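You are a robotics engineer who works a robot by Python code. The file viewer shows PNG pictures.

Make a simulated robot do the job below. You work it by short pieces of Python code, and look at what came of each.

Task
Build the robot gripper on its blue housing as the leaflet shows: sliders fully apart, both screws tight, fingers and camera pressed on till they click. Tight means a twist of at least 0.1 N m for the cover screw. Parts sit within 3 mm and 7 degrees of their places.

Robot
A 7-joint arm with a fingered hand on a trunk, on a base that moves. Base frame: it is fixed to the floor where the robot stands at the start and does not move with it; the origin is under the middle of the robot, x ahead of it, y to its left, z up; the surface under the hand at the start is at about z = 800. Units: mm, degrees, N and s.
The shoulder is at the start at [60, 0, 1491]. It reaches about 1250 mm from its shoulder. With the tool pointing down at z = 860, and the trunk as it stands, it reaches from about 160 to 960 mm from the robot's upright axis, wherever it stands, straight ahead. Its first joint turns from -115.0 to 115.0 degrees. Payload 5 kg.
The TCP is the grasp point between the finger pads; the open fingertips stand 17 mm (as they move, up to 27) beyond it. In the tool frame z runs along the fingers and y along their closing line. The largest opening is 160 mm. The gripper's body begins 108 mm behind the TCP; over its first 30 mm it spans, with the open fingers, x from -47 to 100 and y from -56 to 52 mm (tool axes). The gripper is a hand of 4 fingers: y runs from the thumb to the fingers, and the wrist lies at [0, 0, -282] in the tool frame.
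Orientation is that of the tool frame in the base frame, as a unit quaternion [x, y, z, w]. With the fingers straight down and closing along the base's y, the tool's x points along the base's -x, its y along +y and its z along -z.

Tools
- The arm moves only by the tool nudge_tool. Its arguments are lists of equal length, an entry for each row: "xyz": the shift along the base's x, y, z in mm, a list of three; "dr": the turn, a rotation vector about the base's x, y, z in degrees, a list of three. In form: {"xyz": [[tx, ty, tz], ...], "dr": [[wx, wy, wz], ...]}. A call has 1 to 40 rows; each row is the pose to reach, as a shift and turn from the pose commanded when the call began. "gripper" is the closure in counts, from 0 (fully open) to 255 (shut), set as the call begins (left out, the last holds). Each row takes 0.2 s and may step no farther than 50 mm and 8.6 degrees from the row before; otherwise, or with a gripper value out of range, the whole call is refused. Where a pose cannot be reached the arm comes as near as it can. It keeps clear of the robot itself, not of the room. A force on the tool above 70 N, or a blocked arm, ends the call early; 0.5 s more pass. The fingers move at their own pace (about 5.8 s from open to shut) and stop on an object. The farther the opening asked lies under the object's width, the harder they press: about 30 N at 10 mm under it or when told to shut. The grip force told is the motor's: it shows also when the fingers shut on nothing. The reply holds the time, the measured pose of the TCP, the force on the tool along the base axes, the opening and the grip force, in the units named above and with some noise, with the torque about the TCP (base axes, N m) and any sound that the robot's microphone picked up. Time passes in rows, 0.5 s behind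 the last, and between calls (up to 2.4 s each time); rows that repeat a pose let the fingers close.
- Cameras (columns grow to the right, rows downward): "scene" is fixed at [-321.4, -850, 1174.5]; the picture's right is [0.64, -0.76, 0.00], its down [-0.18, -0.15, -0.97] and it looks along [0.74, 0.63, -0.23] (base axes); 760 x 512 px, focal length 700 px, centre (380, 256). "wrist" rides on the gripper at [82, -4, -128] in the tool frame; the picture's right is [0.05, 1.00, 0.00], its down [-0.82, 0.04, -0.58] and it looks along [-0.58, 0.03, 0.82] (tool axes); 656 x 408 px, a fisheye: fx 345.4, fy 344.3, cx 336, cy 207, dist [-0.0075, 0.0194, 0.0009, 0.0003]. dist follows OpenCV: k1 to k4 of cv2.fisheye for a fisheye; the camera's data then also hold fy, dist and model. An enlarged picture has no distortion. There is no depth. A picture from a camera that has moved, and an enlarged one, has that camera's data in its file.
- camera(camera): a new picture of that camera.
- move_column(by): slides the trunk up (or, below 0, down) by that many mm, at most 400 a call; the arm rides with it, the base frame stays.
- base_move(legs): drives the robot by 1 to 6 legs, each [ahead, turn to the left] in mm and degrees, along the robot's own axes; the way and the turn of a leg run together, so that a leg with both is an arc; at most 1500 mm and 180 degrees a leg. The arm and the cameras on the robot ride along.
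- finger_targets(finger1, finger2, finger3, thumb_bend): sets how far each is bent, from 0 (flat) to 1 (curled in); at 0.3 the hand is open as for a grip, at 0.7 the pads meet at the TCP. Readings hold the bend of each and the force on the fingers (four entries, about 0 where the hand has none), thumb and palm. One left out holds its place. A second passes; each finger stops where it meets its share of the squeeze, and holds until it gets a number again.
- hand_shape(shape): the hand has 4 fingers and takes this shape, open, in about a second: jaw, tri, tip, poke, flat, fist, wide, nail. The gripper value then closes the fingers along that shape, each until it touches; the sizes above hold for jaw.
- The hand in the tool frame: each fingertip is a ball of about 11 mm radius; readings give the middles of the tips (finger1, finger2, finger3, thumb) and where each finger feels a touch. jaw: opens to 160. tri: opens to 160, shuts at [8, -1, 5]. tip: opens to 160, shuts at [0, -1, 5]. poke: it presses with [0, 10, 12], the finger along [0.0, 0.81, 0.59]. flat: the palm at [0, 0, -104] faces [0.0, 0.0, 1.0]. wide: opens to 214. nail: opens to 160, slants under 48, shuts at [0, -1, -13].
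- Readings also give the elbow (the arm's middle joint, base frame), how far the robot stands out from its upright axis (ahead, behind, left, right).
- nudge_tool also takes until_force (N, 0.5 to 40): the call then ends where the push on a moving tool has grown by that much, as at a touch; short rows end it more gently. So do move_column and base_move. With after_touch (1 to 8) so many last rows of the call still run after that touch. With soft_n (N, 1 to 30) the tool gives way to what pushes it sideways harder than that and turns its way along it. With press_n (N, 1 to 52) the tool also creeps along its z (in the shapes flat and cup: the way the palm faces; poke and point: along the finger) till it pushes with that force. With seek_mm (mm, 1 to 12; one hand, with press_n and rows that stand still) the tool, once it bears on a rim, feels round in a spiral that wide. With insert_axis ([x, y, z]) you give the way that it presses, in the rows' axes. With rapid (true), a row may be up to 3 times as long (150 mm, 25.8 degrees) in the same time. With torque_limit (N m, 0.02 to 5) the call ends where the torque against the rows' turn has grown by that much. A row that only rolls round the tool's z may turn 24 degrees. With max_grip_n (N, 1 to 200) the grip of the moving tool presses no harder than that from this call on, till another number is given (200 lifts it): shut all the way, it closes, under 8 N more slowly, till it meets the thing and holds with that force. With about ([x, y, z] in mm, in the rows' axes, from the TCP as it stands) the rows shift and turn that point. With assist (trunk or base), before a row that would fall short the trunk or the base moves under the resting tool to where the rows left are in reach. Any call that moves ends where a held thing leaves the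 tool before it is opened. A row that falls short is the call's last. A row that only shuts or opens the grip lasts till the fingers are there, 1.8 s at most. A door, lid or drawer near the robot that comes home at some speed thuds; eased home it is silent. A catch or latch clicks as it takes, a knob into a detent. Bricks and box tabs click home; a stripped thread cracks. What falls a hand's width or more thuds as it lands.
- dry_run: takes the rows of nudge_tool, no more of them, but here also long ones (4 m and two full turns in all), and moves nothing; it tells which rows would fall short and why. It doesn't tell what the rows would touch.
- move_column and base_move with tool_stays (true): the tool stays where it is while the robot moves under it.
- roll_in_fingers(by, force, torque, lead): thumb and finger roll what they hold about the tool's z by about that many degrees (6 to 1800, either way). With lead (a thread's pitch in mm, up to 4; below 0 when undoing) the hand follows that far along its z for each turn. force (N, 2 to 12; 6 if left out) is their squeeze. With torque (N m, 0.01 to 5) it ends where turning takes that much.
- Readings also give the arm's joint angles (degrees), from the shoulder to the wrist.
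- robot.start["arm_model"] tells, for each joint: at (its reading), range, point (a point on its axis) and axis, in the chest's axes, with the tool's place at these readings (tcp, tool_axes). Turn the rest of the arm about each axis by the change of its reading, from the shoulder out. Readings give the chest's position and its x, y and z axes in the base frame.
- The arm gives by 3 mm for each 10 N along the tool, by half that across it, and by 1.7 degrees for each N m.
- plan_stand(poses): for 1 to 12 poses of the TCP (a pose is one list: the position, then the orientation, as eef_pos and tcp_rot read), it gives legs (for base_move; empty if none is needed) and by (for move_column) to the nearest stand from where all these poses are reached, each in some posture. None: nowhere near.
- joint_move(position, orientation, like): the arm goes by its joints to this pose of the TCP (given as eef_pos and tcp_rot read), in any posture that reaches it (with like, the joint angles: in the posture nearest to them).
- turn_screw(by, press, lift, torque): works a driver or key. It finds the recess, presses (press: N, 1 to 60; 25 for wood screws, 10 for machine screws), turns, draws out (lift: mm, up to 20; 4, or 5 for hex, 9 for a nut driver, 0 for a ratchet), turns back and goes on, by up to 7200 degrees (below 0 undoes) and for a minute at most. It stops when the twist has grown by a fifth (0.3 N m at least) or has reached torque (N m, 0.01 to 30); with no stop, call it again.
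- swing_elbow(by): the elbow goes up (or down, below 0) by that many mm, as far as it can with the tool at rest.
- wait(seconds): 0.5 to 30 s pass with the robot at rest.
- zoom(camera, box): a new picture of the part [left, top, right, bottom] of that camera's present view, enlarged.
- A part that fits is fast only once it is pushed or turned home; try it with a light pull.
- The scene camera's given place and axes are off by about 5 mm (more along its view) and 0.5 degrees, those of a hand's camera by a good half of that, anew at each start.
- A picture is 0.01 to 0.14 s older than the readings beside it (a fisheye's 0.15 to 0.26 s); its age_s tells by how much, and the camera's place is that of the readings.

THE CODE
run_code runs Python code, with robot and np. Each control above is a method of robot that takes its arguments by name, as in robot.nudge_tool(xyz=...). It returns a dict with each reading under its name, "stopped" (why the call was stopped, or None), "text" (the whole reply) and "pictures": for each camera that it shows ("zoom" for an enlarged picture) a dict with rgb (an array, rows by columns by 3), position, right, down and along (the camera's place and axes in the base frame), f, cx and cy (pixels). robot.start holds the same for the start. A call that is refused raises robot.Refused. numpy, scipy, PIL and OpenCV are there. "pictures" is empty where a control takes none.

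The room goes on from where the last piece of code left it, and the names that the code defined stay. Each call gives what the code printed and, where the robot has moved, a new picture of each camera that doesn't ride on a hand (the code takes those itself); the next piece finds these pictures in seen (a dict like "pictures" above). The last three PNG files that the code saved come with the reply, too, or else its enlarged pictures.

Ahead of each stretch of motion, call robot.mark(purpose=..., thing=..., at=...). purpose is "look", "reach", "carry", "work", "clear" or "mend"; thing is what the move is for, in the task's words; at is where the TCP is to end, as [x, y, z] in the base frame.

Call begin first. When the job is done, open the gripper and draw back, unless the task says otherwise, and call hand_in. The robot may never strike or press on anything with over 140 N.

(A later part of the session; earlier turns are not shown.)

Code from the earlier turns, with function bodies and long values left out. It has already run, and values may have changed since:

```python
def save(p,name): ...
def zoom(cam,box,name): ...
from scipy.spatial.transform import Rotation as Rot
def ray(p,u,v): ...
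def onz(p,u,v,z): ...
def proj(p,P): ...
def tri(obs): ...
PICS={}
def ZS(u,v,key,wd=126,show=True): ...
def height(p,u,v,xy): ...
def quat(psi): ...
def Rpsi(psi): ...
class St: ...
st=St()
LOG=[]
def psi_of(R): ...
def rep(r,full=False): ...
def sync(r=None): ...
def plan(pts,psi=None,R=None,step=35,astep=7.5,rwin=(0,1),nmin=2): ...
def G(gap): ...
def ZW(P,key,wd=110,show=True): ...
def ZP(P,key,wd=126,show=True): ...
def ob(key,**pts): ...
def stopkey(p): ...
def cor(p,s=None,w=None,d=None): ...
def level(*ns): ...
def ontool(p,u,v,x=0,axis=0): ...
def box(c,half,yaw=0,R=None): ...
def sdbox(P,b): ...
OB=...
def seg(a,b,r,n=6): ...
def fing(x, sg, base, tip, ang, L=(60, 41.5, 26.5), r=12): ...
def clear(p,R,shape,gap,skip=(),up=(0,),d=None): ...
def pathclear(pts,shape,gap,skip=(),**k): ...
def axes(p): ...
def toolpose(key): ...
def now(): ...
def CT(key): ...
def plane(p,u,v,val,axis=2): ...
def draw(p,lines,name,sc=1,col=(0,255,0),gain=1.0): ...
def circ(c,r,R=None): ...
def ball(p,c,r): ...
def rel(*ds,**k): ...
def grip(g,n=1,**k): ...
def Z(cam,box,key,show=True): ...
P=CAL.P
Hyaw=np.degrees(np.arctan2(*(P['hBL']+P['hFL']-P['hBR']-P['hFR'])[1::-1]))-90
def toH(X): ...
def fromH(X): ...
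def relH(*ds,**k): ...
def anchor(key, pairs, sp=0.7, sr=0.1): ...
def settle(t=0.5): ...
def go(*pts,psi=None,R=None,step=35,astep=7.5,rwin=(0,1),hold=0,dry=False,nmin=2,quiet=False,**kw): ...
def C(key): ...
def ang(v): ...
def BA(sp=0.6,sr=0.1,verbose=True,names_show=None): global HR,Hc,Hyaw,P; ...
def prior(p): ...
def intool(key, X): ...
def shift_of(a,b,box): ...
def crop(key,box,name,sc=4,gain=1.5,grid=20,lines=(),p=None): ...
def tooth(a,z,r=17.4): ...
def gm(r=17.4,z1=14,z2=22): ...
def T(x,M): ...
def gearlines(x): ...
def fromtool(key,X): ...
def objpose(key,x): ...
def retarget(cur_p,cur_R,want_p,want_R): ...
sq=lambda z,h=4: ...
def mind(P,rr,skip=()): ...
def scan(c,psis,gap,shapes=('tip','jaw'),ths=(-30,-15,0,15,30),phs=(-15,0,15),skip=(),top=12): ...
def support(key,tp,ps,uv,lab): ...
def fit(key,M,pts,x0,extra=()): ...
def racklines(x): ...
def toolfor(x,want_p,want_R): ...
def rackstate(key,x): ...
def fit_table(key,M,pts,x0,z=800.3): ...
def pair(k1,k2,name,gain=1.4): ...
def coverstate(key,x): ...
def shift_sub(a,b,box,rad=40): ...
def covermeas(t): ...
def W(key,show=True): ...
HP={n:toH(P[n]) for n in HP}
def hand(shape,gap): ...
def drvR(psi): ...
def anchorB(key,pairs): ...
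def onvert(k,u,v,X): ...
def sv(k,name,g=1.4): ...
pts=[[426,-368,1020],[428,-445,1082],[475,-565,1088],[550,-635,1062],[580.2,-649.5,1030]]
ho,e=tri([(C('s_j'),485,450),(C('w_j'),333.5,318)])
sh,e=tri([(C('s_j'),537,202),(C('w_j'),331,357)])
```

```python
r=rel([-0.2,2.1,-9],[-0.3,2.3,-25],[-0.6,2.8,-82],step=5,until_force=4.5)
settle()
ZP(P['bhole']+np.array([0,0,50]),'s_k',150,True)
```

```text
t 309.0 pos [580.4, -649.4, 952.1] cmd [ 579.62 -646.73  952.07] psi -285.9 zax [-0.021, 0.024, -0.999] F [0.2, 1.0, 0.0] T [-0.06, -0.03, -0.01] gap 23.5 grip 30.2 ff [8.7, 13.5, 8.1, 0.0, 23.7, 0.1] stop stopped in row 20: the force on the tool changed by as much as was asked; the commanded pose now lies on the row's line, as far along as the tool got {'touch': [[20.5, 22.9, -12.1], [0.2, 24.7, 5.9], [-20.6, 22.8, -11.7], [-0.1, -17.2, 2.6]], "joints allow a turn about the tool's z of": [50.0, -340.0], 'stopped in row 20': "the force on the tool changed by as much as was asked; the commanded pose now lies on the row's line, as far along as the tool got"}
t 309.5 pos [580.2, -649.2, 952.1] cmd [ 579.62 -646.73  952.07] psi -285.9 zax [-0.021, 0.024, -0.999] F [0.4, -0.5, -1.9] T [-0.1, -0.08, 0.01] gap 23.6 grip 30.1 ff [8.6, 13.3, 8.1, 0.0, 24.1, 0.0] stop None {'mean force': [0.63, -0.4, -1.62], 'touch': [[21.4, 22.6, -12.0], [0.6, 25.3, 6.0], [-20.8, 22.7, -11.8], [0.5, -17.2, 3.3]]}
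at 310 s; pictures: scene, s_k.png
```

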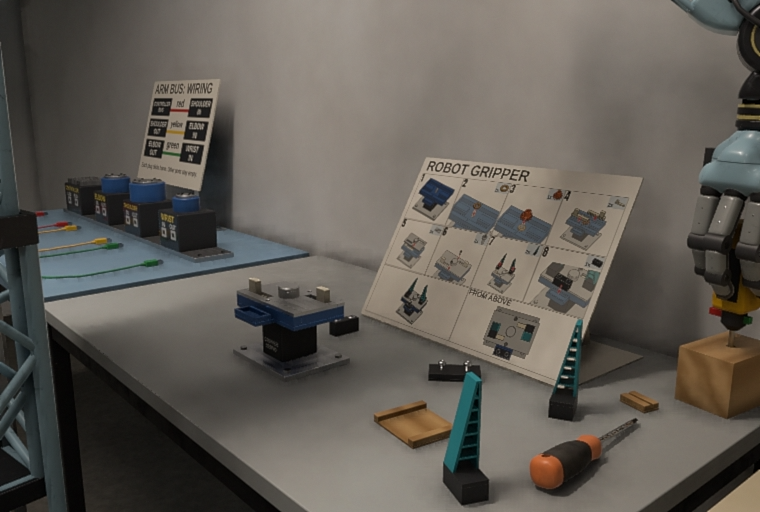

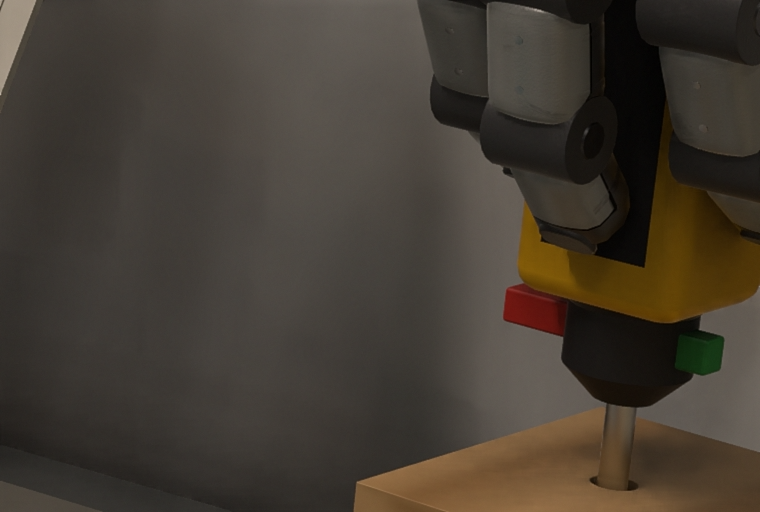

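```python
for l in LOG:
    if l.get('shape') in('nail','tip') and l['time']<48:
        print(l['time'],l['shape'],l['eef_pos'],'gap',l['finger_gap'],'Fz',l['wrist_force'][2],'g',l['grasp_force'],l['fingertips'][1],l['fingertips'][3],(l.get('touch') or [0]*4)[1::2])
pair('sE_washer','s17','a.png'); 
print([k for k in PICS][40:])
```

```text
0.9 nail [706.7, 297.9, 1171.4] gap 160.0 Fz -0.2 g 0.1 [0.5, 90.1, 7.3] [-0.9, -92.0, 3.8] [0, 0]
4.0 nail [631.0, 50.1, 1150.1] gap 35.9 Fz -0.4 g 0.0 [0.3, 28.2, -11.9] [-0.2, -31.4, -13.8] [0, 0]
7.7 nail [491.7, -281.4, 1130.1] gap 35.8 Fz -0.3 g 0.1 [0.3, 28.2, -11.9] [-0.2, -31.4, -13.8] [0, 0]
11.2 nail [489.3, -573.9, 998.1] gap 35.8 Fz -0.8 g 0.1 [0.3, 28.2, -11.9] [-0.2, -31.4, -13.8] [0, 0]
13.7 nail [488.1, -575.3, 828.7] gap 29.5 Fz -1.3 g 0.0 [-1.0, 26.2, -11.8] [0.0, -27.8, -13.6] [0, 0]
14.8 nail [486.0, -572.6, 817.3] gap 22.0 Fz 0.3 g 0.1 [-0.3, 21.3, -12.1] [-0.3, -24.9, -13.7] [0, 0]
17.0 nail [487.1, -574.4, 808.3] gap 21.9 Fz 0.9 g 0.0 [-0.3, 21.3, -12.1] [-0.3, -24.9, -13.7] [None, [-2.7, -14.4, -2.6]]
17.6 nail [485.4, -575.4, 809.4] gap 21.7 Fz 0.4 g 0.2 [-0.3, 21.3, -12.1] [-0.3, -24.9, -13.7] [0, 0]
18.7 nail [486.9, -572.4, 809.4] gap 15.3 Fz -0.9 g 4.6 [-0.1, 17.4, -12.0] [-0.4, -21.3, -13.7] [[-1.6, 10.3, -2.3], [-3.2, -12.7, -1.9]]
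20.3 nail [486.8, -574.1, 833.8] gap 14.6 Fz 0.3 g 5.0 [-0.1, 17.4, -12.0] [-0.4, -21.3, -13.7] [[-2.0, 9.3, -2.9], [-2.8, -12.5, -2.0]]
24.1 nail [385.4, -330.8, 965.1] gap 14.6 Fz 0.1 g 5.1 [-0.1, 17.4, -12.0] [-0.4, -21.3, -13.7] [[-1.6, 9.5, -3.0], [-2.6, -12.0, -2.0]]
26.8 nail [317.5, -130.3, 914.0] gap 14.6 Fz 0.5 g 5.5 [-0.1, 17.4, -12.0] [-0.4, -21.3, -13.7] [[-2.5, 10.4, -2.8], [-1.8, -12.0, -2.2]]
28.2 nail [315.8, -130.9, 896.0] gap 14.6 Fz 0.3 g 4.6 [-0.1, 17.4, -12.0] [-0.4, -21.3, -13.7] [[-2.2, 9.7, -3.3], [-1.8, -11.9, -1.6]]
28.7 nail [316.1, -130.7, 896.1] gap 14.6 Fz -0.6 g 5.1 [-0.1, 17.4, -12.0] [-0.4, -21.3, -13.7] [[-1.8, 10.6, -3.2], [-2.6, -11.7, -1.9]]
31.4 nail [317.0, -131.4, 886.6] gap 14.6 Fz -1.4 g 5.3 [-0.2, 17.9, -12.6] [-0.4, -21.3, -13.7] [[-1.5, 11.0, -1.4], [-0.1, -12.4, -1.4]]
31.9 nail [317.0, -131.4, 886.7] gap 14.6 Fz -0.1 g 5.0 [-0.2, 17.9, -12.6] [-0.4, -21.3, -13.7] [[-2.3, 11.1, -2.6], [-1.5, -12.1, -2.3]]
33.2 nail [318.9, -129.1, 887.1] gap 19.7 Fz -0.2 g 0.2 [0.1, 21.7, -10.8] [-0.2, -22.7, -14.2] [0, 0]
35.3 nail [306.1, -168.2, 935.2] gap 20.0 Fz 0.4 g 0.0 [0.1, 21.7, -10.8] [-0.2, -22.7, -14.2] [0, 0]
35.8 nail [306.0, -168.2, 935.1] gap 20.0 Fz -0.2 g 0.2 [0.1, 21.7, -10.8] [-0.2, -22.7, -14.2] [0, 0]
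36.7 tip [306.0, -168.2, 935.1] gap 158.8 Fz -0.2 g 0.1 [0.6, 88.4, 6.0] [0.3, -88.8, 5.6] [0, 0]
40.4 tip [257.3, -272.1, 859.0] gap 31.3 Fz 0.4 g 0.1 [-0.6, 24.7, 5.4] [-0.4, -28.2, 3.2] [0, 0]
40.9 tip [256.9, -272.1, 859.2] gap 31.3 Fz 0.1 g 0.1 [-0.6, 24.7, 5.4] [-0.4, -28.2, 3.2] [0, 0]
42.6 tip [305.8, -266.8, 842.8] gap 31.3 Fz 0.5 g 0.1 [-0.6, 24.7, 5.4] [-0.4, -28.2, 3.2] [0, 0]
43.1 tip [305.7, -266.9, 842.9] gap 31.3 Fz 1.2 g 0.1 [-0.6, 24.7, 5.4] [-0.4, -28.2, 3.2] [0, 0]
44.7 tip [305.9, -263.7, 822.8] gap 31.3 Fz 0.3 g 0.1 [-0.6, 24.7, 5.4] [-0.4, -28.2, 3.2] [0, 0]
45.2 tip [305.9, -263.8, 822.6] gap 31.3 Fz -0.8 g 0.0 [-0.6, 24.7, 5.4] [-0.4, -28.2, 3.2] [0, 0]
45.6 tip [305.1, -266.3, 823.2] gap 31.3 Fz -0.4 g 0.1 [-0.6, 24.7, 5.4] [-0.4, -28.2, 3.2] [0, 0]
46.1 tip [305.2, -266.3, 823.2] gap 31.3 Fz -0.7 g 0.1 [-0.6, 24.7, 5.4] [-0.4, -28.2, 3.2] [0, 0]
47.8 tip [305.1, -266.2, 823.6] gap 15.9 Fz 0.7 g 10.1 [-0.8, 17.8, 6.3] [-0.3, -19.4, 3.2] [[1.1, 14.8, 16.8], [0.8, -11.0, 7.7]]
['wG_washer', 'wH_washer', 'wI', 'wI_house', 'wI_cover', 'wI_gear', 'wI_screws', 'wI_leaf', 'sI_washer', 'wJ_washer', 'sJ', 'wJ_house', 'wK_washer', 'sK', 'wK2_washer', 'sK2', 'a', 'b', 'wL_washer', 'sL', 'wL', 'wL_house', 'wM_gear', 'sM', 'wM_gear2', 'wM', 'sM_cover', 'wN_gear', 'sN', 'wO_gear', 'wO2_gear', 'wP_gear', 'sP', 'wQ_gear', 'wR_gear', 'sR', 'wR_house', 'wS_gear', 'sS', 'wS_house', 'sT_hand', 'sT_wrist', 'wT_house', 'wT_gear', 'wU', 'sU', 'wV', 'wV_rack', 'wV_rack2', 'wV_rack3', 'wW_rack', 'wX_rack', 'wY_rack', 'wZ_rack', 'sZ', 'wZ_house', 'w1_rack', 's1', 'w1_house', 'w2_rack', 's2', 'w3_house', 's3', 's4', 'w4', 'w4_rack', 'w4_driver', 'w5', 's5', 'w5_rack', 'w6_rack', 'w7_rack', 'w8_rack', 'w9_rack', 's9', 'w10_rack', 's10', 'w10_house', 'w11_rack', 's11', 'w12_rack',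 's12', 'w13_rack', 'w14_rack', 'w15_house', 's15', 'w15_end', 's15_cover', 'w16', 'w16_cover', 'w17_cover', 'w17_knob', 's17', 'w18_knob', 'w19_cover', 's19', 'w20_cover', 's20', 'w20_a', 'w20_b', 'w21_cover', 's21', 'w21_a', 'w21_b', 'w22_cover', 's22', 'w22_a', 'w22_b', 'w23_cover', 's23', 'w23_a', 'w23_b', 'w23_c', 'w24_cover', 'sw24', 'w24_a', 'w24_b', 'w24_c', 'w25_cover', 'sw25', 'w25_a', 'w25_b', 'w25_c', 'w26_cover', 'sw26', 'w26_a', 'w26_b', 'w26_c', 'w27_cover', 'w27_b', 'w27_f', 's27', 'w28', 'w28_driver', 's28', 'w28_block', 'w29', 's29', 'w30', 's30', 'w31', 's31', 'w31_tip', 'w31_top', 's31_tip', 'w31_block', 'w32_tip', 'w32_top', 's32', 'w32_tray', 'w33_tip', 's33', 'w34_tip', 's34', 'w34_top', 's_a', 'w_a', 's_b', 'w_b', 's_c', 's_d', 'w_d', 's_e', 'w_e', 's_f0', 's_f', 's_g', 'w_g', 's_step6', 's_h', 'w_h', 's_i', 's_j', 'w_j', 'w_jt', 's_j2', 's_k']
at 310 s; pictures: a.png
```

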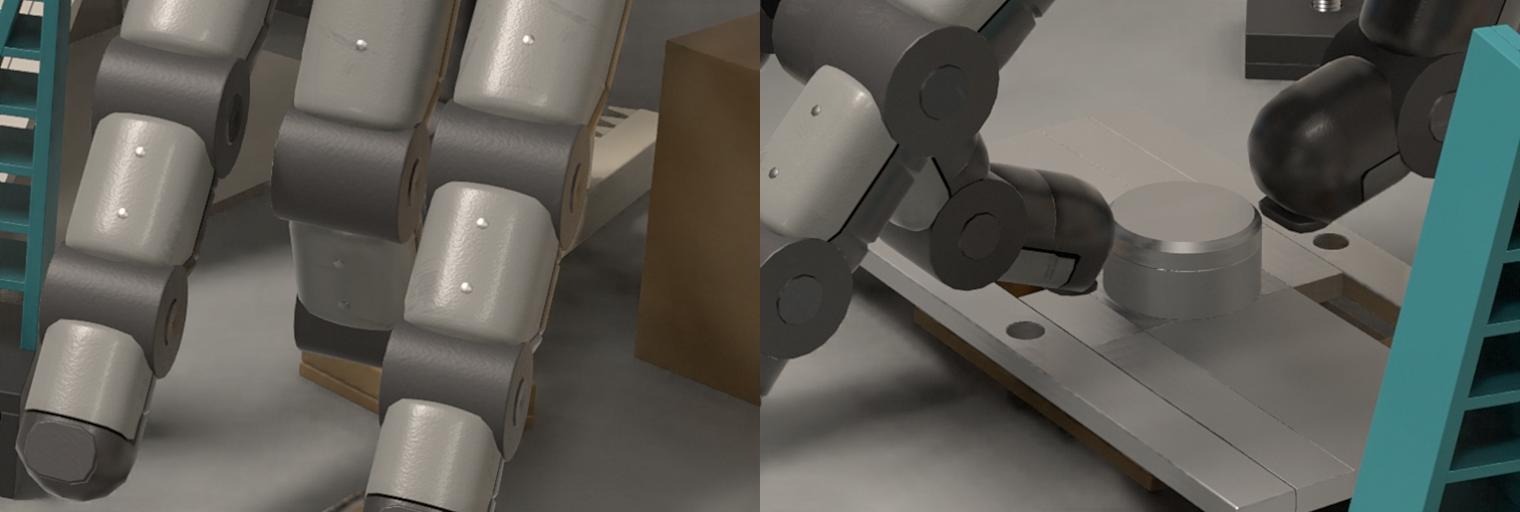

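```python
print({k:np.round(v,1).tolist() for k,v in HP.items()})
for k,v in OB.items(): print(k,[np.round(x,1).tolist() if not isinstance(x,Rot) else np.round(x.as_euler('zyx',degrees=True),1).tolist() for x in v])
for l in LOG:
    if l.get('shape') in('nail','tip') and 17<l['time']<52: print(l['time'],l['bend'],l['fingertips'][0],l['grasp_force'])
print({k:np.round(v,1).tolist() for k,v in P.items()})
```

```text
{'shaft': [0.1, 0.2, 4.7], 'holeF': [-35.5, 0.0, 0.0], 'holeB': [35.5, 0.0, 0.0], 'hBL': [41.8, 74.4, -0.0], 'hBR': [41.6, -74.5, -0.0], 'hFL': [-41.8, 74.5, -0.0], 'hFR': [-41.5, -74.5, 0.0], 'lens1': [114.0, 38.6, -64.0], 'lens2': [142.1, 38.4, -64.1], 'pFL': [-54.4, 69.7, -81.4], 'pFR': [-54.5, -69.2, -81.2], 'pBR': [54.5, -69.4, -81.4], 'pBL': [54.1, 69.2, -81.4]}
leaflet [[572.3, -293.2, 932.9], [208.7, 151.9, 2.0], [-70.4, 58.7, 163.0]]
block [[578.5, -648.0, 835.0], [51.0, 35.0, 35.0], [-16.0, 0.0, -0.0]]
driver [[578.6, -647.6, 972.0], [21.5, 21.5, 55.0], [-16.0, 0.0, -0.0]]
bar [[580.6, -645.5, 908.0], [5.0, 30.0, 5.0], [-16.0, 0.0, -0.0]]
f2base [[410.5, -511.0, 812.0], [21.5, 14.0, 12.0], [17.0, 0.0, -0.0]]
f2 [[420.0, -514.0, 870.0], [12.0, 8.0, 42.0], [17.0, 0.0, -0.0]]
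f2low [[420.0, -508.0, 835.0], [12.0, 14.0, 15.0], [17.0, 0.0, -0.0]]
f1 [[200.0, -514.0, 856.0], [20.0, 24.0, 56.0], [0.0, 0.0, -0.0]]
sdriver [[290.0, -581.0, 817.0], [55.0, 16.0, 16.0], [-5.0, 0.0, -0.0]]
sdshaft [[390.0, -589.0, 808.0], [50.0, 4.0, 7.0], [-5.0, 0.0, -0.0]]
wall [[701.0, -570.0, 1200.0], [5.0, 1200.0, 600.0], [-9.0, 0.0, -0.0]]
housing [[316.8, -129.5, 882.2], [42.0, 75.0, 12.0], [-9.0, 0.0, -0.0]]
cover [[264.0, -402.0, 805.0], [42.0, 45.0, 6.0], [-17.0, 0.0, -0.0]]
prop [[610.0, -300.0, 880.0], [25.0, 130.0, 80.0], [-10.0, 0.0, -0.0]]
post2 [[331.7, -184.5, 900.1], [5.0, 10.0, 12.0], [-9.0, 0.0, -0.0]]
stand [[487.1, -573.5, 805.0], [11.7, 19.6, 5.0], [-23.5, 0.0, -0.0]]
post1 [[301.9, -74.0, 900.2], [5.0, 10.0, 12.0], [-9.0, 0.0, -0.0]]
17.6 [0.01, 0.7, 0.01, 0.55] [29.9, 124.2, -14.8] 0.2
18.7 [0.08, 0.72, 0.08, 0.57] [30.6, 116.8, -8.4] 4.6
20.3 [0.21, 0.72, 0.21, 0.57] [30.0, 101.2, 1.8] 5.0
24.1 [0.21, 0.72, 0.21, 0.57] [30.0, 101.2, 1.8] 5.1
26.8 [0.21, 0.72, 0.21, 0.57] [30.0, 101.2, 1.8] 5.5
28.2 [0.21, 0.72, 0.21, 0.57] [30.0, 101.2, 1.8] 4.6
28.7 [0.21, 0.72, 0.21, 0.57] [30.0, 101.2, 1.8] 5.1
31.4 [0.21, 0.72, 0.21, 0.57] [30.0, 101.2, 1.8] 5.3
31.9 [0.21, 0.72, 0.21, 0.57] [30.0, 101.2, 1.8] 5.0
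33.2 [0.03, 0.7, 0.03, 0.55] [30.1, 122.0, -12.1] 0.2
35.3 [0.01, 0.7, 0.01, 0.55] [29.7, 125.6, -14.9] 0.0
35.8 [0.01, 0.7, 0.01, 0.55] [29.7, 125.6, -14.9] 0.2
36.7 [0.01, 0.31, 0.01, 0.32] [29.7, 125.6, -14.9] 0.1
40.4 [0.02, 0.63, 0.02, 0.62] [29.3, 124.1, -14.7] 0.1
40.9 [0.02, 0.63, 0.02, 0.62] [29.3, 124.1, -14.7] 0.1
42.6 [0.02, 0.63, 0.02, 0.62] [29.3, 124.1, -14.7] 0.1
43.1 [0.02, 0.63, 0.02, 0.62] [29.3, 124.1, -14.7] 0.1
44.7 [0.02, 0.63, 0.02, 0.62] [29.3, 124.1, -14.7] 0.1
45.2 [0.02, 0.63, 0.02, 0.62] [29.3, 124.1, -14.7] 0.0
45.6 [0.02, 0.63, 0.02, 0.62] [29.3, 124.1, -14.7] 0.1
46.1 [0.02, 0.63, 0.02, 0.62] [29.3, 124.1, -14.7] 0.1
47.8 [0.13, 0.66, 0.13, 0.66] [30.1, 111.8, -3.8] 10.1
48.3 [0.23, 0.66, 0.23, 0.66] [30.0, 99.1, 3.1] 10.1
49.1 [0.27, 0.66, 0.27, 0.66] [29.3, 94.6, 4.7] 10.0
{'bhole': [575.4, -647.9, 871.1], 'blkL': [538.0, -599.9, 870.7], 'cross': [578.6, -646.9, 1027.0], 'f1tip': [201.8, -514.5, 912.6], 'f2a': [392.3, -530.5, 823.0], 'f2a0': [392.3, -530.6, 801.3], 'f2b': [383.7, -504.1, 822.6], 'f2tip': [422.0, -517.7, 912.3], 'gear': [255.5, -270.9, 822.6], 'gear2': [306.0, -265.2, 822.7], 'hBL': [369.9, -62.5, 889.7], 'hBR': [346.3, -209.5, 889.7], 'hFL': [287.4, -49.2, 889.7], 'hFR': [264.2, -196.4, 889.7], 'holeB': [352.0, -134.9, 889.7], 'holeF': [281.8, -123.7, 889.7], 'lens1': [435.6, -109.2, 825.7], 'lens2': [463.3, -113.8, 825.6], 'pBL': [381.3, -69.5, 808.3], 'pBR': [359.8, -206.4, 808.3], 'pFL': [274.1, -51.9, 808.3], 'pFR': [252.3, -189.1, 808.5], 'patchBL': [561.7, -629.1, 932.9], 'patchBR': [554.4, -653.9, 933.0], 'patchTL': [561.9, -628.5, 997.0], 'patchTR': [554.7, -653.4, 996.8], 'r2end': [677.1, 21.8, 811.6], 'r2p': [712.2, -47.5, 835.0], 'r2t0': [664.9, 11.3, 812.1], 'screw1': [404.5, -335.5, 822.7], 'screw2': [424.5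, -363.0, 822.6], 'shaft': [317.0, -129.2, 894.4], 'shaftE': [316.7, -130.9, 902.1], 'trayA': [408.5, -310.6, 811.5], 'trayB': [449.2, -367.0, 811.5], 'trayC': [420.3, -387.7, 811.5], 'trayD': [379.7, -331.4, 811.4], 'wK': [315.8, -129.9, 902.1], 'washer': [487.1, -572.9, 814.5]}
at 310 s; pictures: none, as the robot has not moved
```

```python
def hbox(c,half): return box(fromH(np.array(c,float)),half,Hyaw)
OB['housing']=hbox([0,0,-7.5],[42,75,12.5])
OB['post1']=hbox([-23.3,52.5,12],[5,10,11.5]); OB['post2']=hbox([23.45,-50.9,12],[5,10,11.5])
for i,a in enumerate((0,22.5,45,67.5,90,112.5,135,157.5)): OB['knob%d'%i]=box(fromH(np.array([0,0,12.5])),[14.8,3,7.5],a)
OB['pocket']=hbox([-57,0,-13],[15,27.2,6.7]); OB['plate']=hbox([0,0,-85],[54.5,69.5,4])
OB['cam']=box([449.4,-111.5,812.5],[24,9,12.5],-9.4)
OB['scr1']=box(P['screw1']-[0,0,6],[5,5,6],36); OB['scr2']=box(P['screw2']-[0,0,6],[5,5,6],36)
OB['tray']=box([414.4,-349.2,806],[17.8,34.8,5.5],35.8)
print(st.psi)
for psi in (-284,-364,-372,-380):
    print('s1',psi,clear([404.5,-335.5,817],Rpsi(psi),'nail',16,skip=('scr1','tray')))
for psi in (-350,-365,-380,-560,-580,-600):
    print('s2',psi,clear([424.5,-363,817],Rpsi(psi),'nail',16,skip=('scr1','scr2','tray')))
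for psi in (-334,-339,-344,-349,-354):
    print('F',psi,clear(fromH(np.array([-35.3,0,4.5])),Rpsi(psi),'nail',10,skip=('housing',)),'B',clear(fromH(np.array([35.8,0,4.5])),Rpsi(psi-180),'nail',10,skip=('housing',)))
```

```text
-285.99213896099496
s1 -284 [('scr2', 5), ('cover', 13), ('leaflet', 34), ('housing', 64)]
s1 -364 [('scr2', 5), ('plate', 21), ('housing', 31), ('leaflet', 50)]
s1 -372 [('scr2', 8), ('plate', 35), ('leaflet', 37), ('housing', 42)]
s1 -380 [('scr2', 10), ('leaflet', 25), ('plate', 46), ('housing', 55)]
s2 -350 [('plate', 35), ('leaflet', 39), ('housing', 47), ('f2low', 53)]
s2 -365 [('leaflet', 25), ('plate', 47), ('f2low', 53), ('f2', 60)]
s2 -380 [('leaflet', 2), ('f2low', 60), ('f2', 68), ('f2base', 71)]
s2 -560 [('f2low', -6), ('f2base', -3), ('f2', 6), ('leaflet', 33)]
s2 -580 [('cover', 19), ('f2base', 21), ('f2low', 30), ('leaflet', 33)]
s2 -600 [('cover', 2), ('leaflet', 22), ('f2base', 62), ('f2low', 64)]
F -334 [('knob0', 2), ('knob1', 2), ('knob2', 2), ('knob3', 3)] B [('knob0', 2), ('knob1', 2), ('knob2', 2), ('knob3', 4)]
F -339 [('knob0', 3), ('knob1', 3), ('knob2', 4), ('knob3', 6)] B [('knob0', 4), ('knob1', 4), ('knob2', 4), ('knob3', 6)]
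F -344 [('knob0', 5), ('knob1', 5), ('knob2', 5), ('knob3', 8)] B [('knob0', 5), ('knob1', 5), ('knob2', 6), ('knob3', 8)]
F -349 [('knob0', 6), ('knob1', 6), ('knob2', 7), ('post1', 9)] B [('knob0', 7), ('knob1', 7), ('knob2', 7), ('post2', 9)]
F -354 [('post1', 5), ('knob0', 8), ('knob1', 8), ('knob2', 8)] B [('post2', 5), ('knob0', 8), ('knob1', 8), ('knob2', 9)]
at 310 s; pictures: none, as the robot has not moved
```

```python
robot.mark(purpose='clear',thing='electric driver',at=[440,-520,1060])
grip(G(64))
r=st.last; print(r['finger_gap'],r['finger forces'])
ZP(P['bhole']+np.array([0,0,90]),'s_l',230,True); W('w_l')
```

```text
t 312.0 pos [579.8, -650.4, 952.6] cmd [ 579.62 -646.73  952.07] psi -285.9 zax [-0.023, 0.028, -0.999] F [-1.0, -0.2, 0.2] T [0.02, 0.01, 0.0] gap 65.3 grip 0.1 ff [0.1, 0.0, 0.0, 0.0, 0.0, 0.0] stop None {'mean force': [0.45, -0.48, -0.14], "joints allow a turn about the tool's z of": [50.0, -340.0]}
[[30.1, 43.1, 6.0], [0.1, 45.0, 5.8], [-29.6, 42.6, 6.3], [0.1, -45.2, 4.0]]
65.3 [0.1, 0.0, 0.0, 0.0, 0.0, 0.0]
at 312 s; pictures: scene, s_l.png, w_l.png
```

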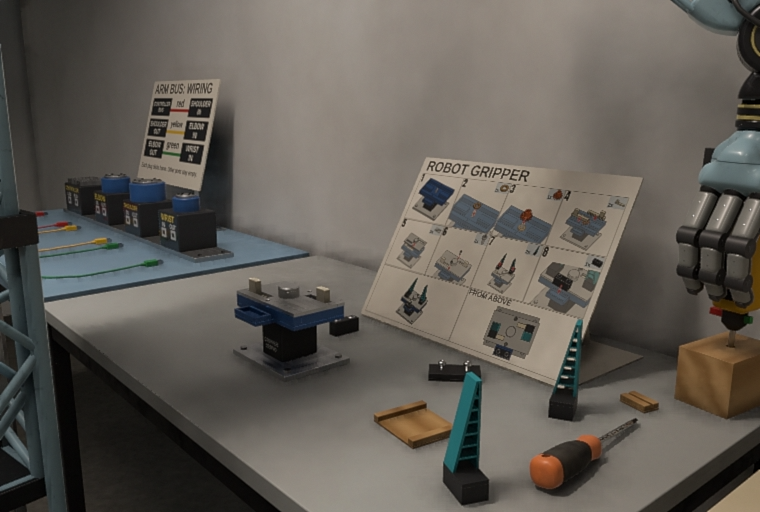

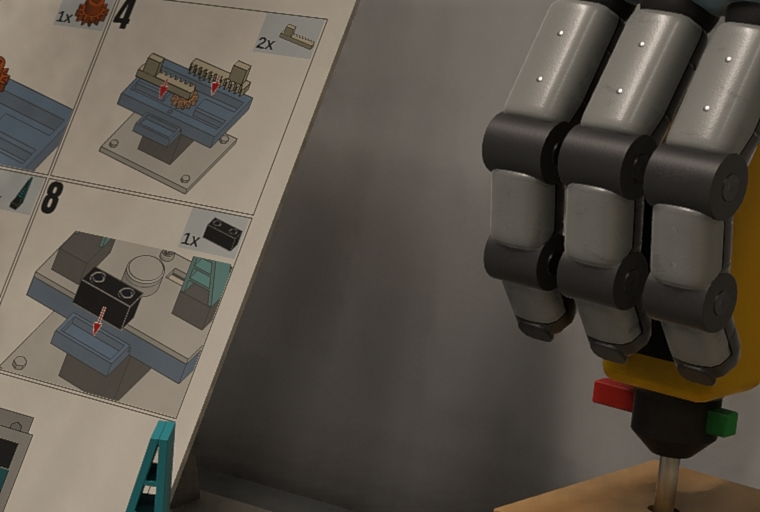

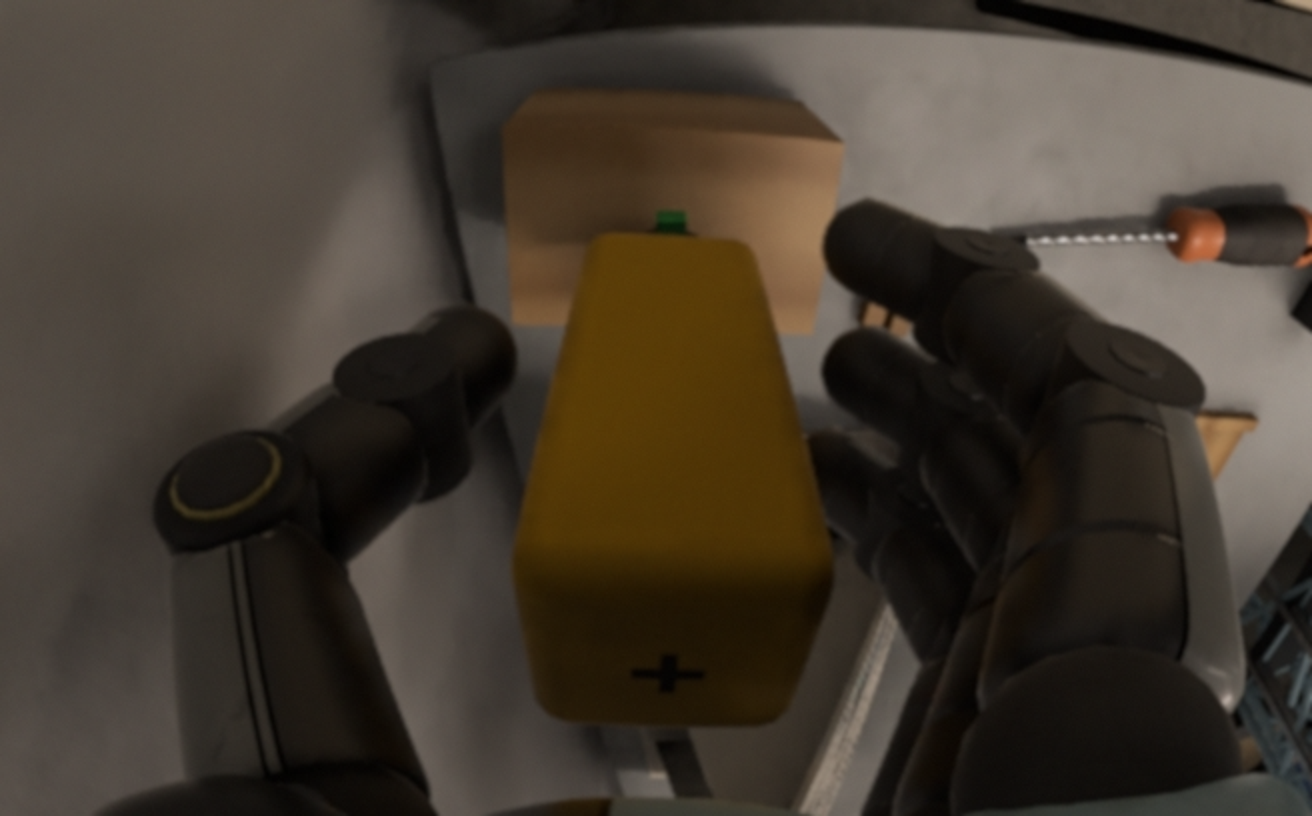

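```python
pts=[st.p+[-1,0,60],st.p+[-2,0,112],np.array([545,-625,1082.]),np.array([480,-570,1070.]),np.array([420,-490,1030.])]
print(pathclear(pts,'jaw',64,psi=-320,rwin=(0.4,1))); print(clear(pts[-1],Rpsi(-320),'nail',160))
go(*pts,psi=-320,rwin=(0.4,1))
r=robot.hand_shape(shape='nail'); rep(r)
W('w_m'); ZW(np.array([412,-513,850.]),'w_m_f2',130); ZW(np.array([205,-514,850.]),'w_m_f1',130)
```

```text
[('driver', 9), ('wall', 18), ('bar', 40), ('block', 66)]
[('driver', 69), ('leaflet', 103), ('f2', 134), ('bar', 153)]
t 315.3 pos [421.1, -490.7, 1030.0] cmd [ 420. -490. 1030.] psi -320.0 zax [0.011, -0.0, -1.0] F [-0.6, -0.5, 0.4] T [-0.02, 0.0, 0.0] gap 64.9 grip 0.0 ff [0.0, 0.0, 0.1, 0.0, 0.0, 0.0] stop None {"joints allow a turn about the tool's z of": [50.0, -360.0]}
t 316.2 pos [421.0, -490.9, 1029.7] cmd [ 420. -490. 1030.] psi -319.9 zax [0.01, 0.002, -1.0] F [1.3, 0.9, -0.5] T [-0.01, -0.02, 0.01] gap 160.1 grip 0.1 ff [0.0, 0.0, 0.0, 0.0, 0.0, 0.0] stop None {}
at 316 s; pictures: scene, w_m.png, w_m_f2.png, w_m_f1.png
```

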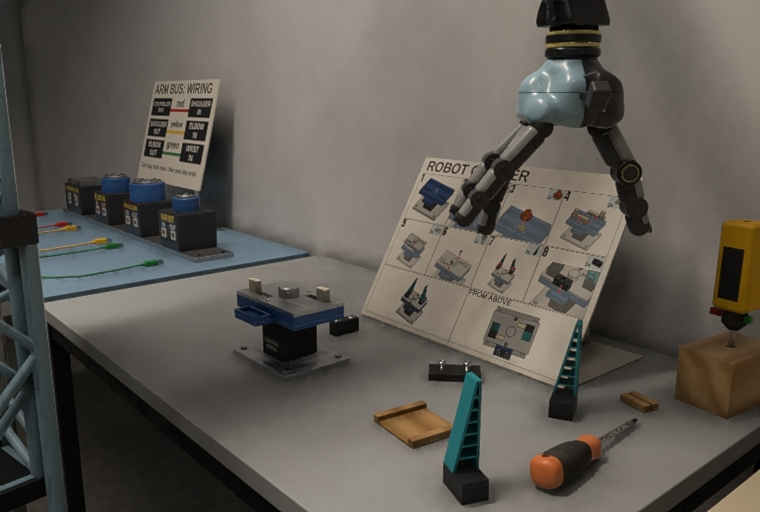

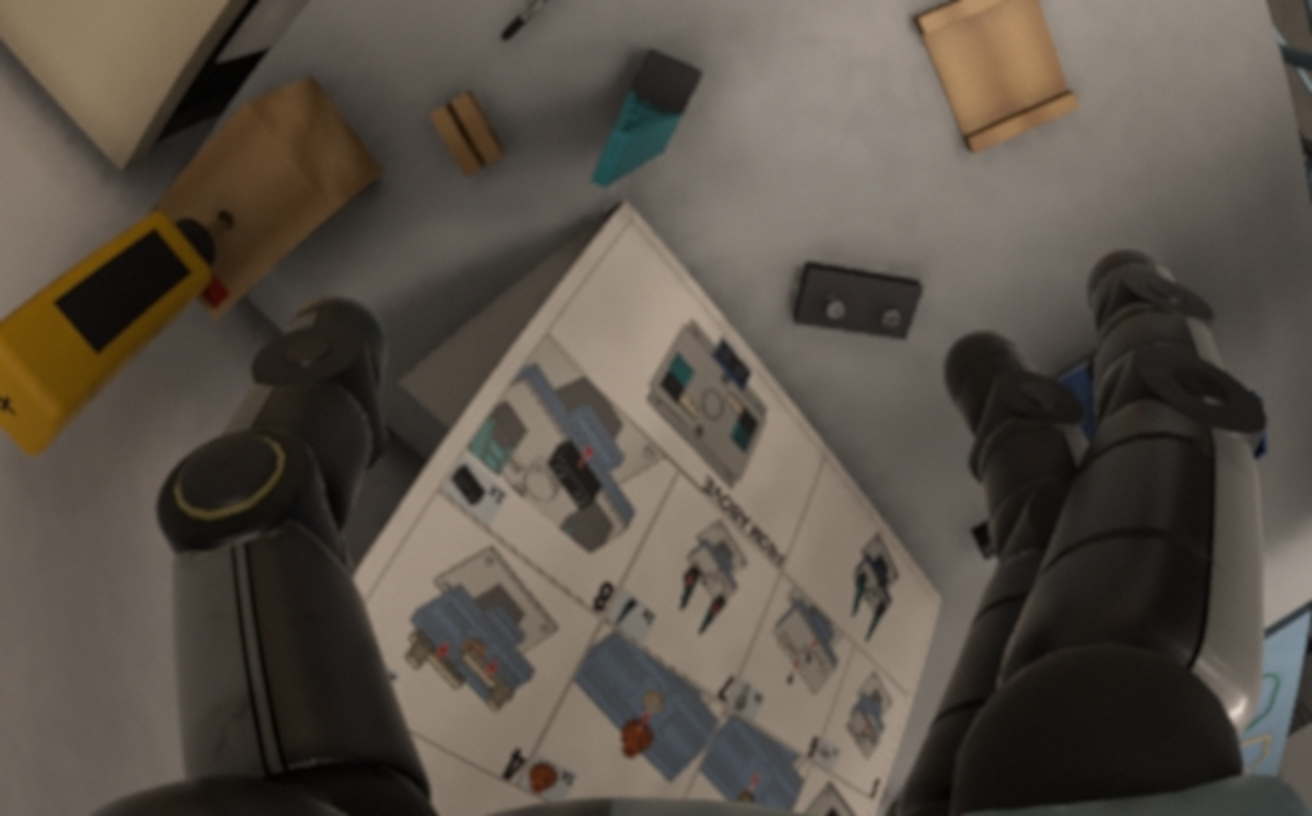

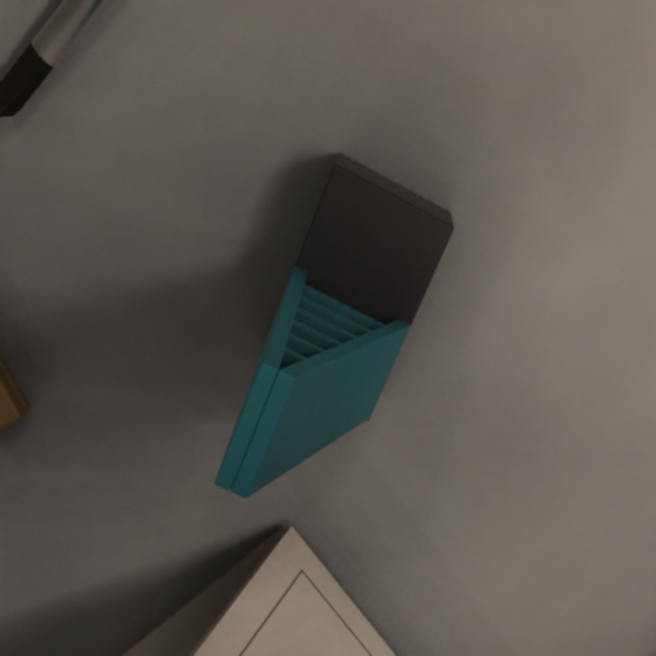

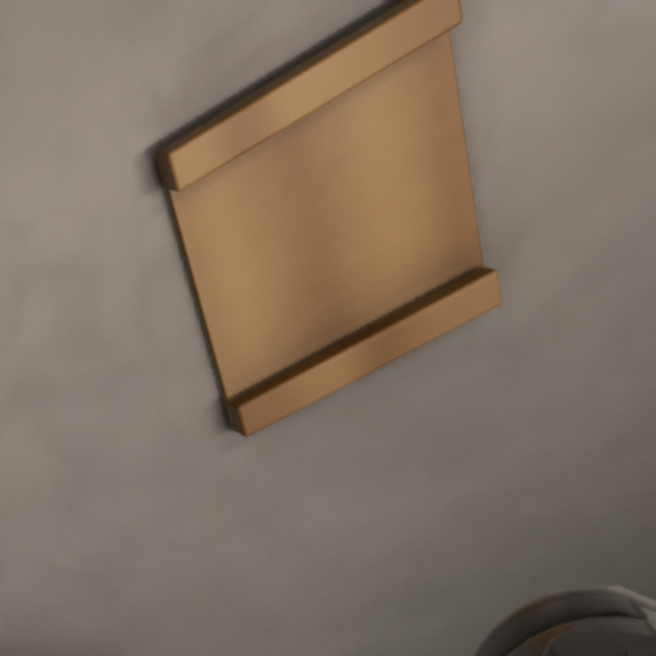

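```python
R1=Rpsi(-372)
tgt=np.array([404.5,-335.5,0])-R1.apply([0,-1.5,0])*[1,1,0]+[-0.5,0.7,830]
pts=[np.array([408,-400,960.]),tgt+[0,-6,45],tgt]
print(pathclear(pts[:1],'nail',160,psi=-372),pathclear(pts,'nail',60,psi=-372,rwin=(0,0.7)))
robot.mark(purpose='reach',thing='screw',at=[float(tgt[0]),float(tgt[1]),817.0])
go(*pts,psi=-372,rwin=(0,0.7),nmin=25,gripper=G(14),max_grip_n=6)
settle()
print(st.last['fingertips'])
ZP(P['screw1']+np.array([0,0,5]),'s_n',60,True); ZW(P['screw1']+[0,0,6],'w_n',110)
```

```text
[('f2', 55), ('driver', 70), ('leaflet', 93), ('housing', 104)] [('scr2', 21), ('tray', 22), ('scr1', 28), ('plate', 36)]
t 321.5 pos [405.2, -333.9, 829.6] cmd [ 404.31 -333.33  830.  ] psi -371.7 zax [0.007, -0.007, -1.0] F [-0.5, -0.1, 0.1] T [0.03, -0.02, 0.01] gap 13.9 grip 0.0 ff [0.0, 0.0, 0.1, 0.0, 0.1, 0.0] stop None {"joints allow a turn about the tool's z of": [90.0, -190.0]}
t 322.0 pos [405.3, -334.0, 829.5] cmd [ 404.31 -333.33  830.  ] psi -371.7 zax [0.008, -0.005, -1.0] F [0.5, -0.2, 1.1] T [0.0, -0.02, 0.0] gap 13.9 grip 0.1 ff [0.0, 0.0, 0.0, 0.1, 0.1, 0.0] stop None {'mean force': [0.19, 0.44, -0.06]}
[[29.7, 124.9, -15.0], [-0.1, 17.0, -11.4], [-30.0, 125.2, -15.2], [-0.3, -18.6, -14.6]]
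at 322 s; pictures: scene, s_n.png, w_n.png
```

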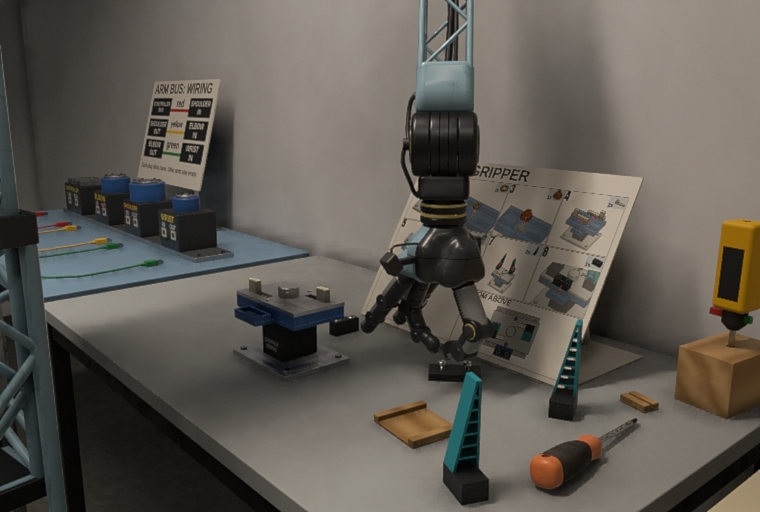

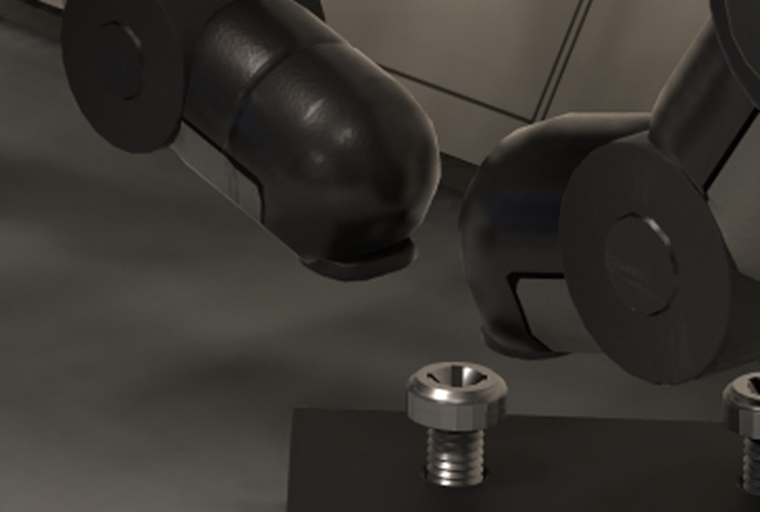

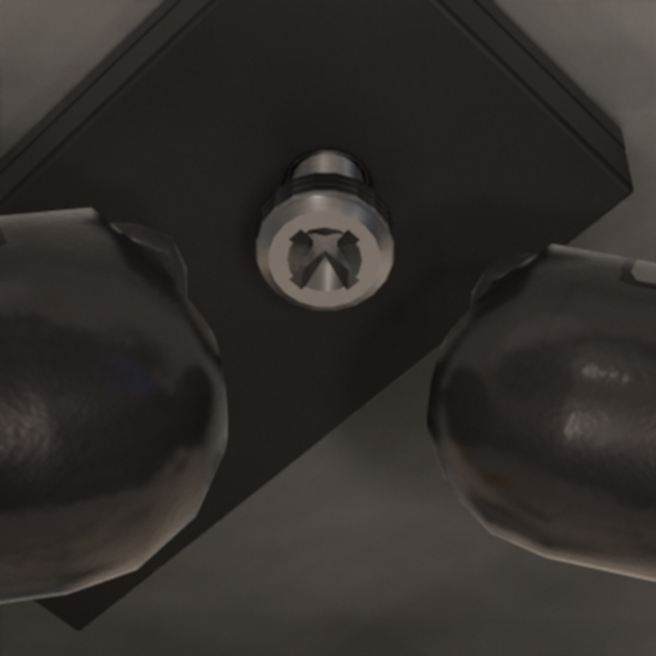

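```python
hd,e=tri([(C('s_n'),458,378),(C('w_n'),325,259)]); print('head',hd,e,intool('w_n',hd))
FT=lambda X,k='w_n': [fromtool(k,x) for x in X]
L=[FT([[-5,9,-1.5],[5,9,-1.5]]),FT([[-5,-10.5,-2],[5,-10.5,-2]]),FT([[0,17,-11.4]]),FT([[0,-18.6,-14.6]])]
crop('s_n',[260,80,640,420],'c1.png',3,2.0,lines=L)
crop('w_n',[60,130,620,480],'c2.png',2,2.0,lines=L)
```

```text
head [ 405.12 -334.45  821.92] [0.56, 0.56] [-0.67 -0.87  7.34]
at 322 s; pictures: c1.png, c2.png
```

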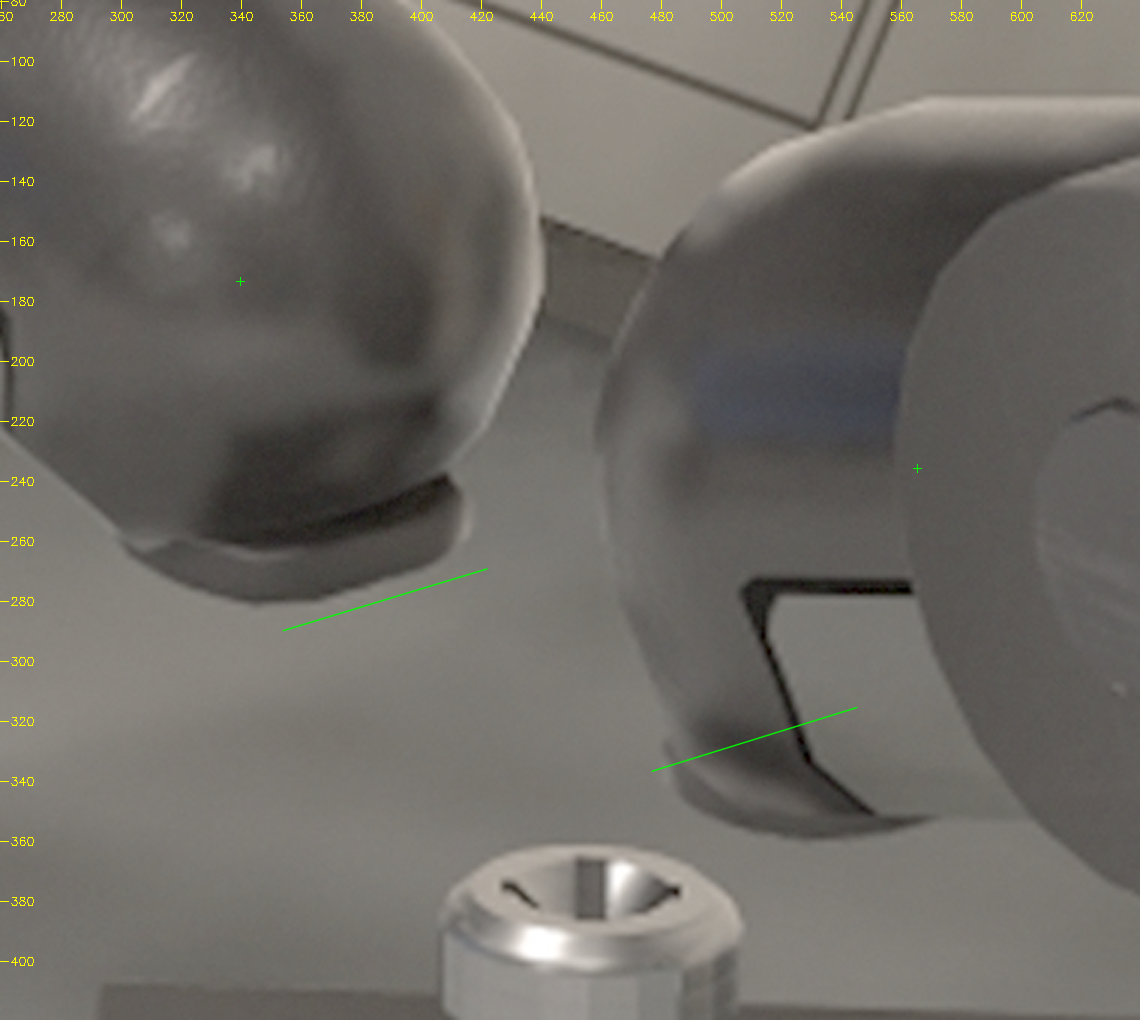

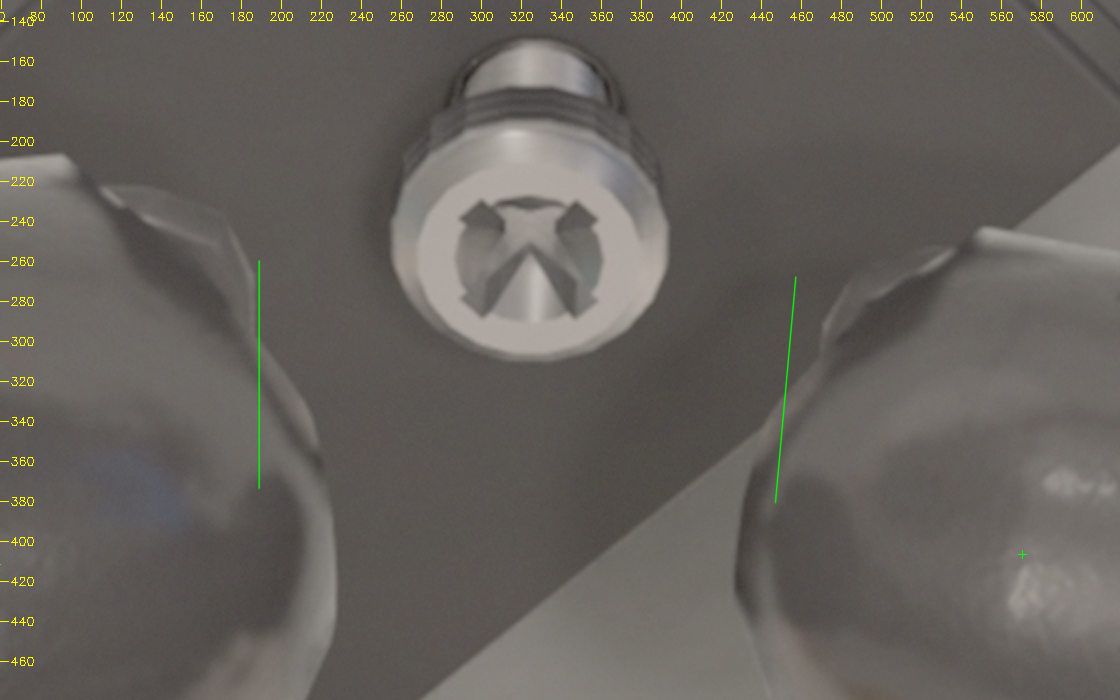

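```python
d=st.R.apply([-0.6,-0.3,0]); d[2]=-12.8
rel(d,step=4); settle()
ZP(P['screw1']+np.array([0,0,5]),'s_o',60,True); ZW(P['screw1']+[0,0,0],'w_o',110)
```

```text
t 323.5 pos [404.7, -336.0, 816.7] cmd [ 404.84 -333.75  817.2 ] psi -371.7 zax [0.008, -0.005, -1.0] F [1.4, 0.0, 0.1] T [0.01, 0.02, 0.02] gap 13.9 grip 0.1 ff [0.1, 0.1, 0.0, 0.0, 0.0, 0.0] stop None {"joints allow a turn about the tool's z of": [90.0, -180.0]}
t 324.0 pos [404.7, -336.1, 816.8] cmd [ 404.84 -333.75  817.2 ] psi -371.7 zax [0.008, -0.005, -1.0] F [0.1, 1.2, 0.2] T [-0.02, 0.0, 0.01] gap 13.9 grip 0.0 ff [0.1, 0.0, 0.1, 0.1, 0.1, 0.0] stop None {'mean force': [-0.1, -0.15, -0.27]}
at 324 s; pictures: scene, s_o.png, w_o.png
```

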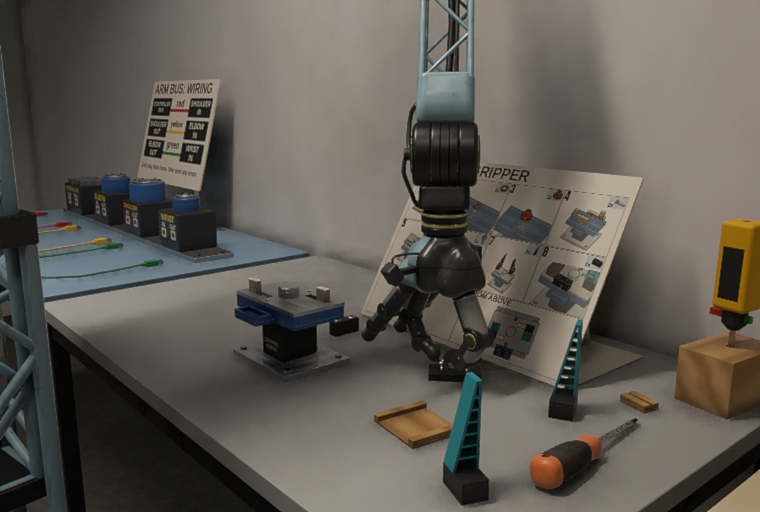

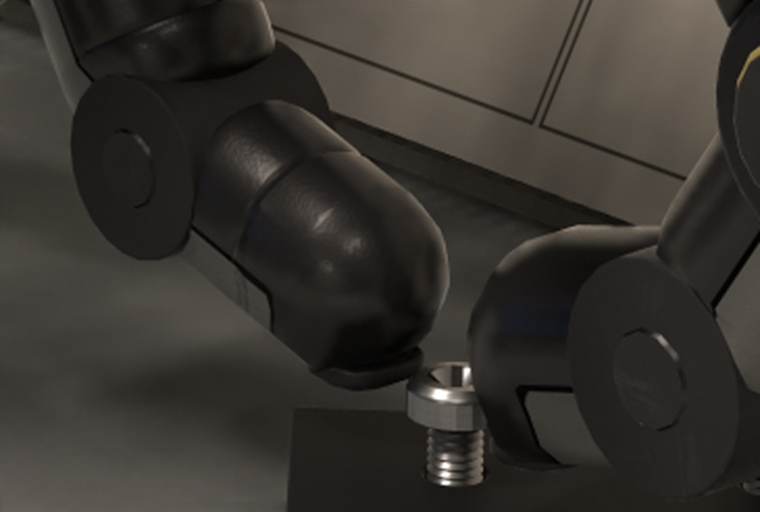

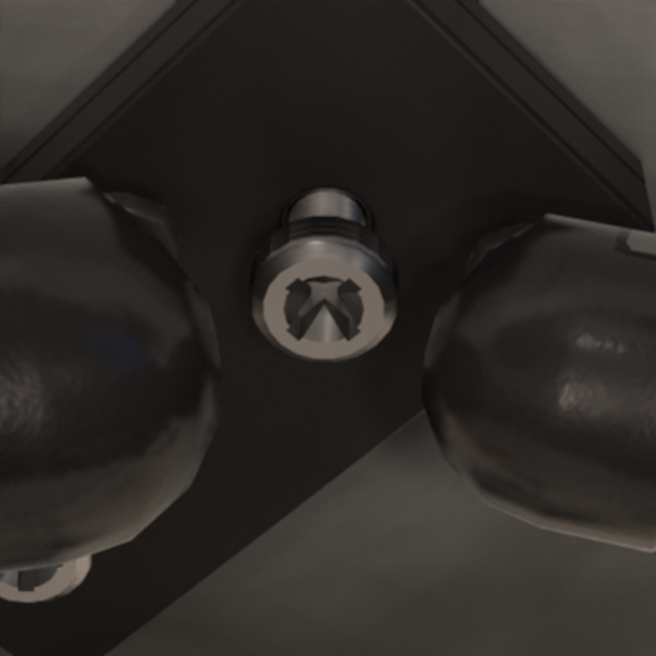

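```python
hd,e=tri([(C('s_o'),458,378),(C('w_o'),323.5,308)]); X=intool('w_o',hd); print('head',hd,e,X)
if abs(X[0])<1.2 and abs(X[1]+0.5)<1.5 and -6.6<X[2]<-4.9:
    grip(255,max_grip_n=6); settle()
    ZP(P['screw1']+np.array([0,0,5]),'s_p',60,True); ZW(P['screw1']+[0,0,0],'w_p',110)
```

```text
head [ 404.81 -334.76  822.1 ] [0.49, 0.49] [ 0.06 -0.33 -4.85]
at 324 s; pictures: none, as the robot has not moved
```

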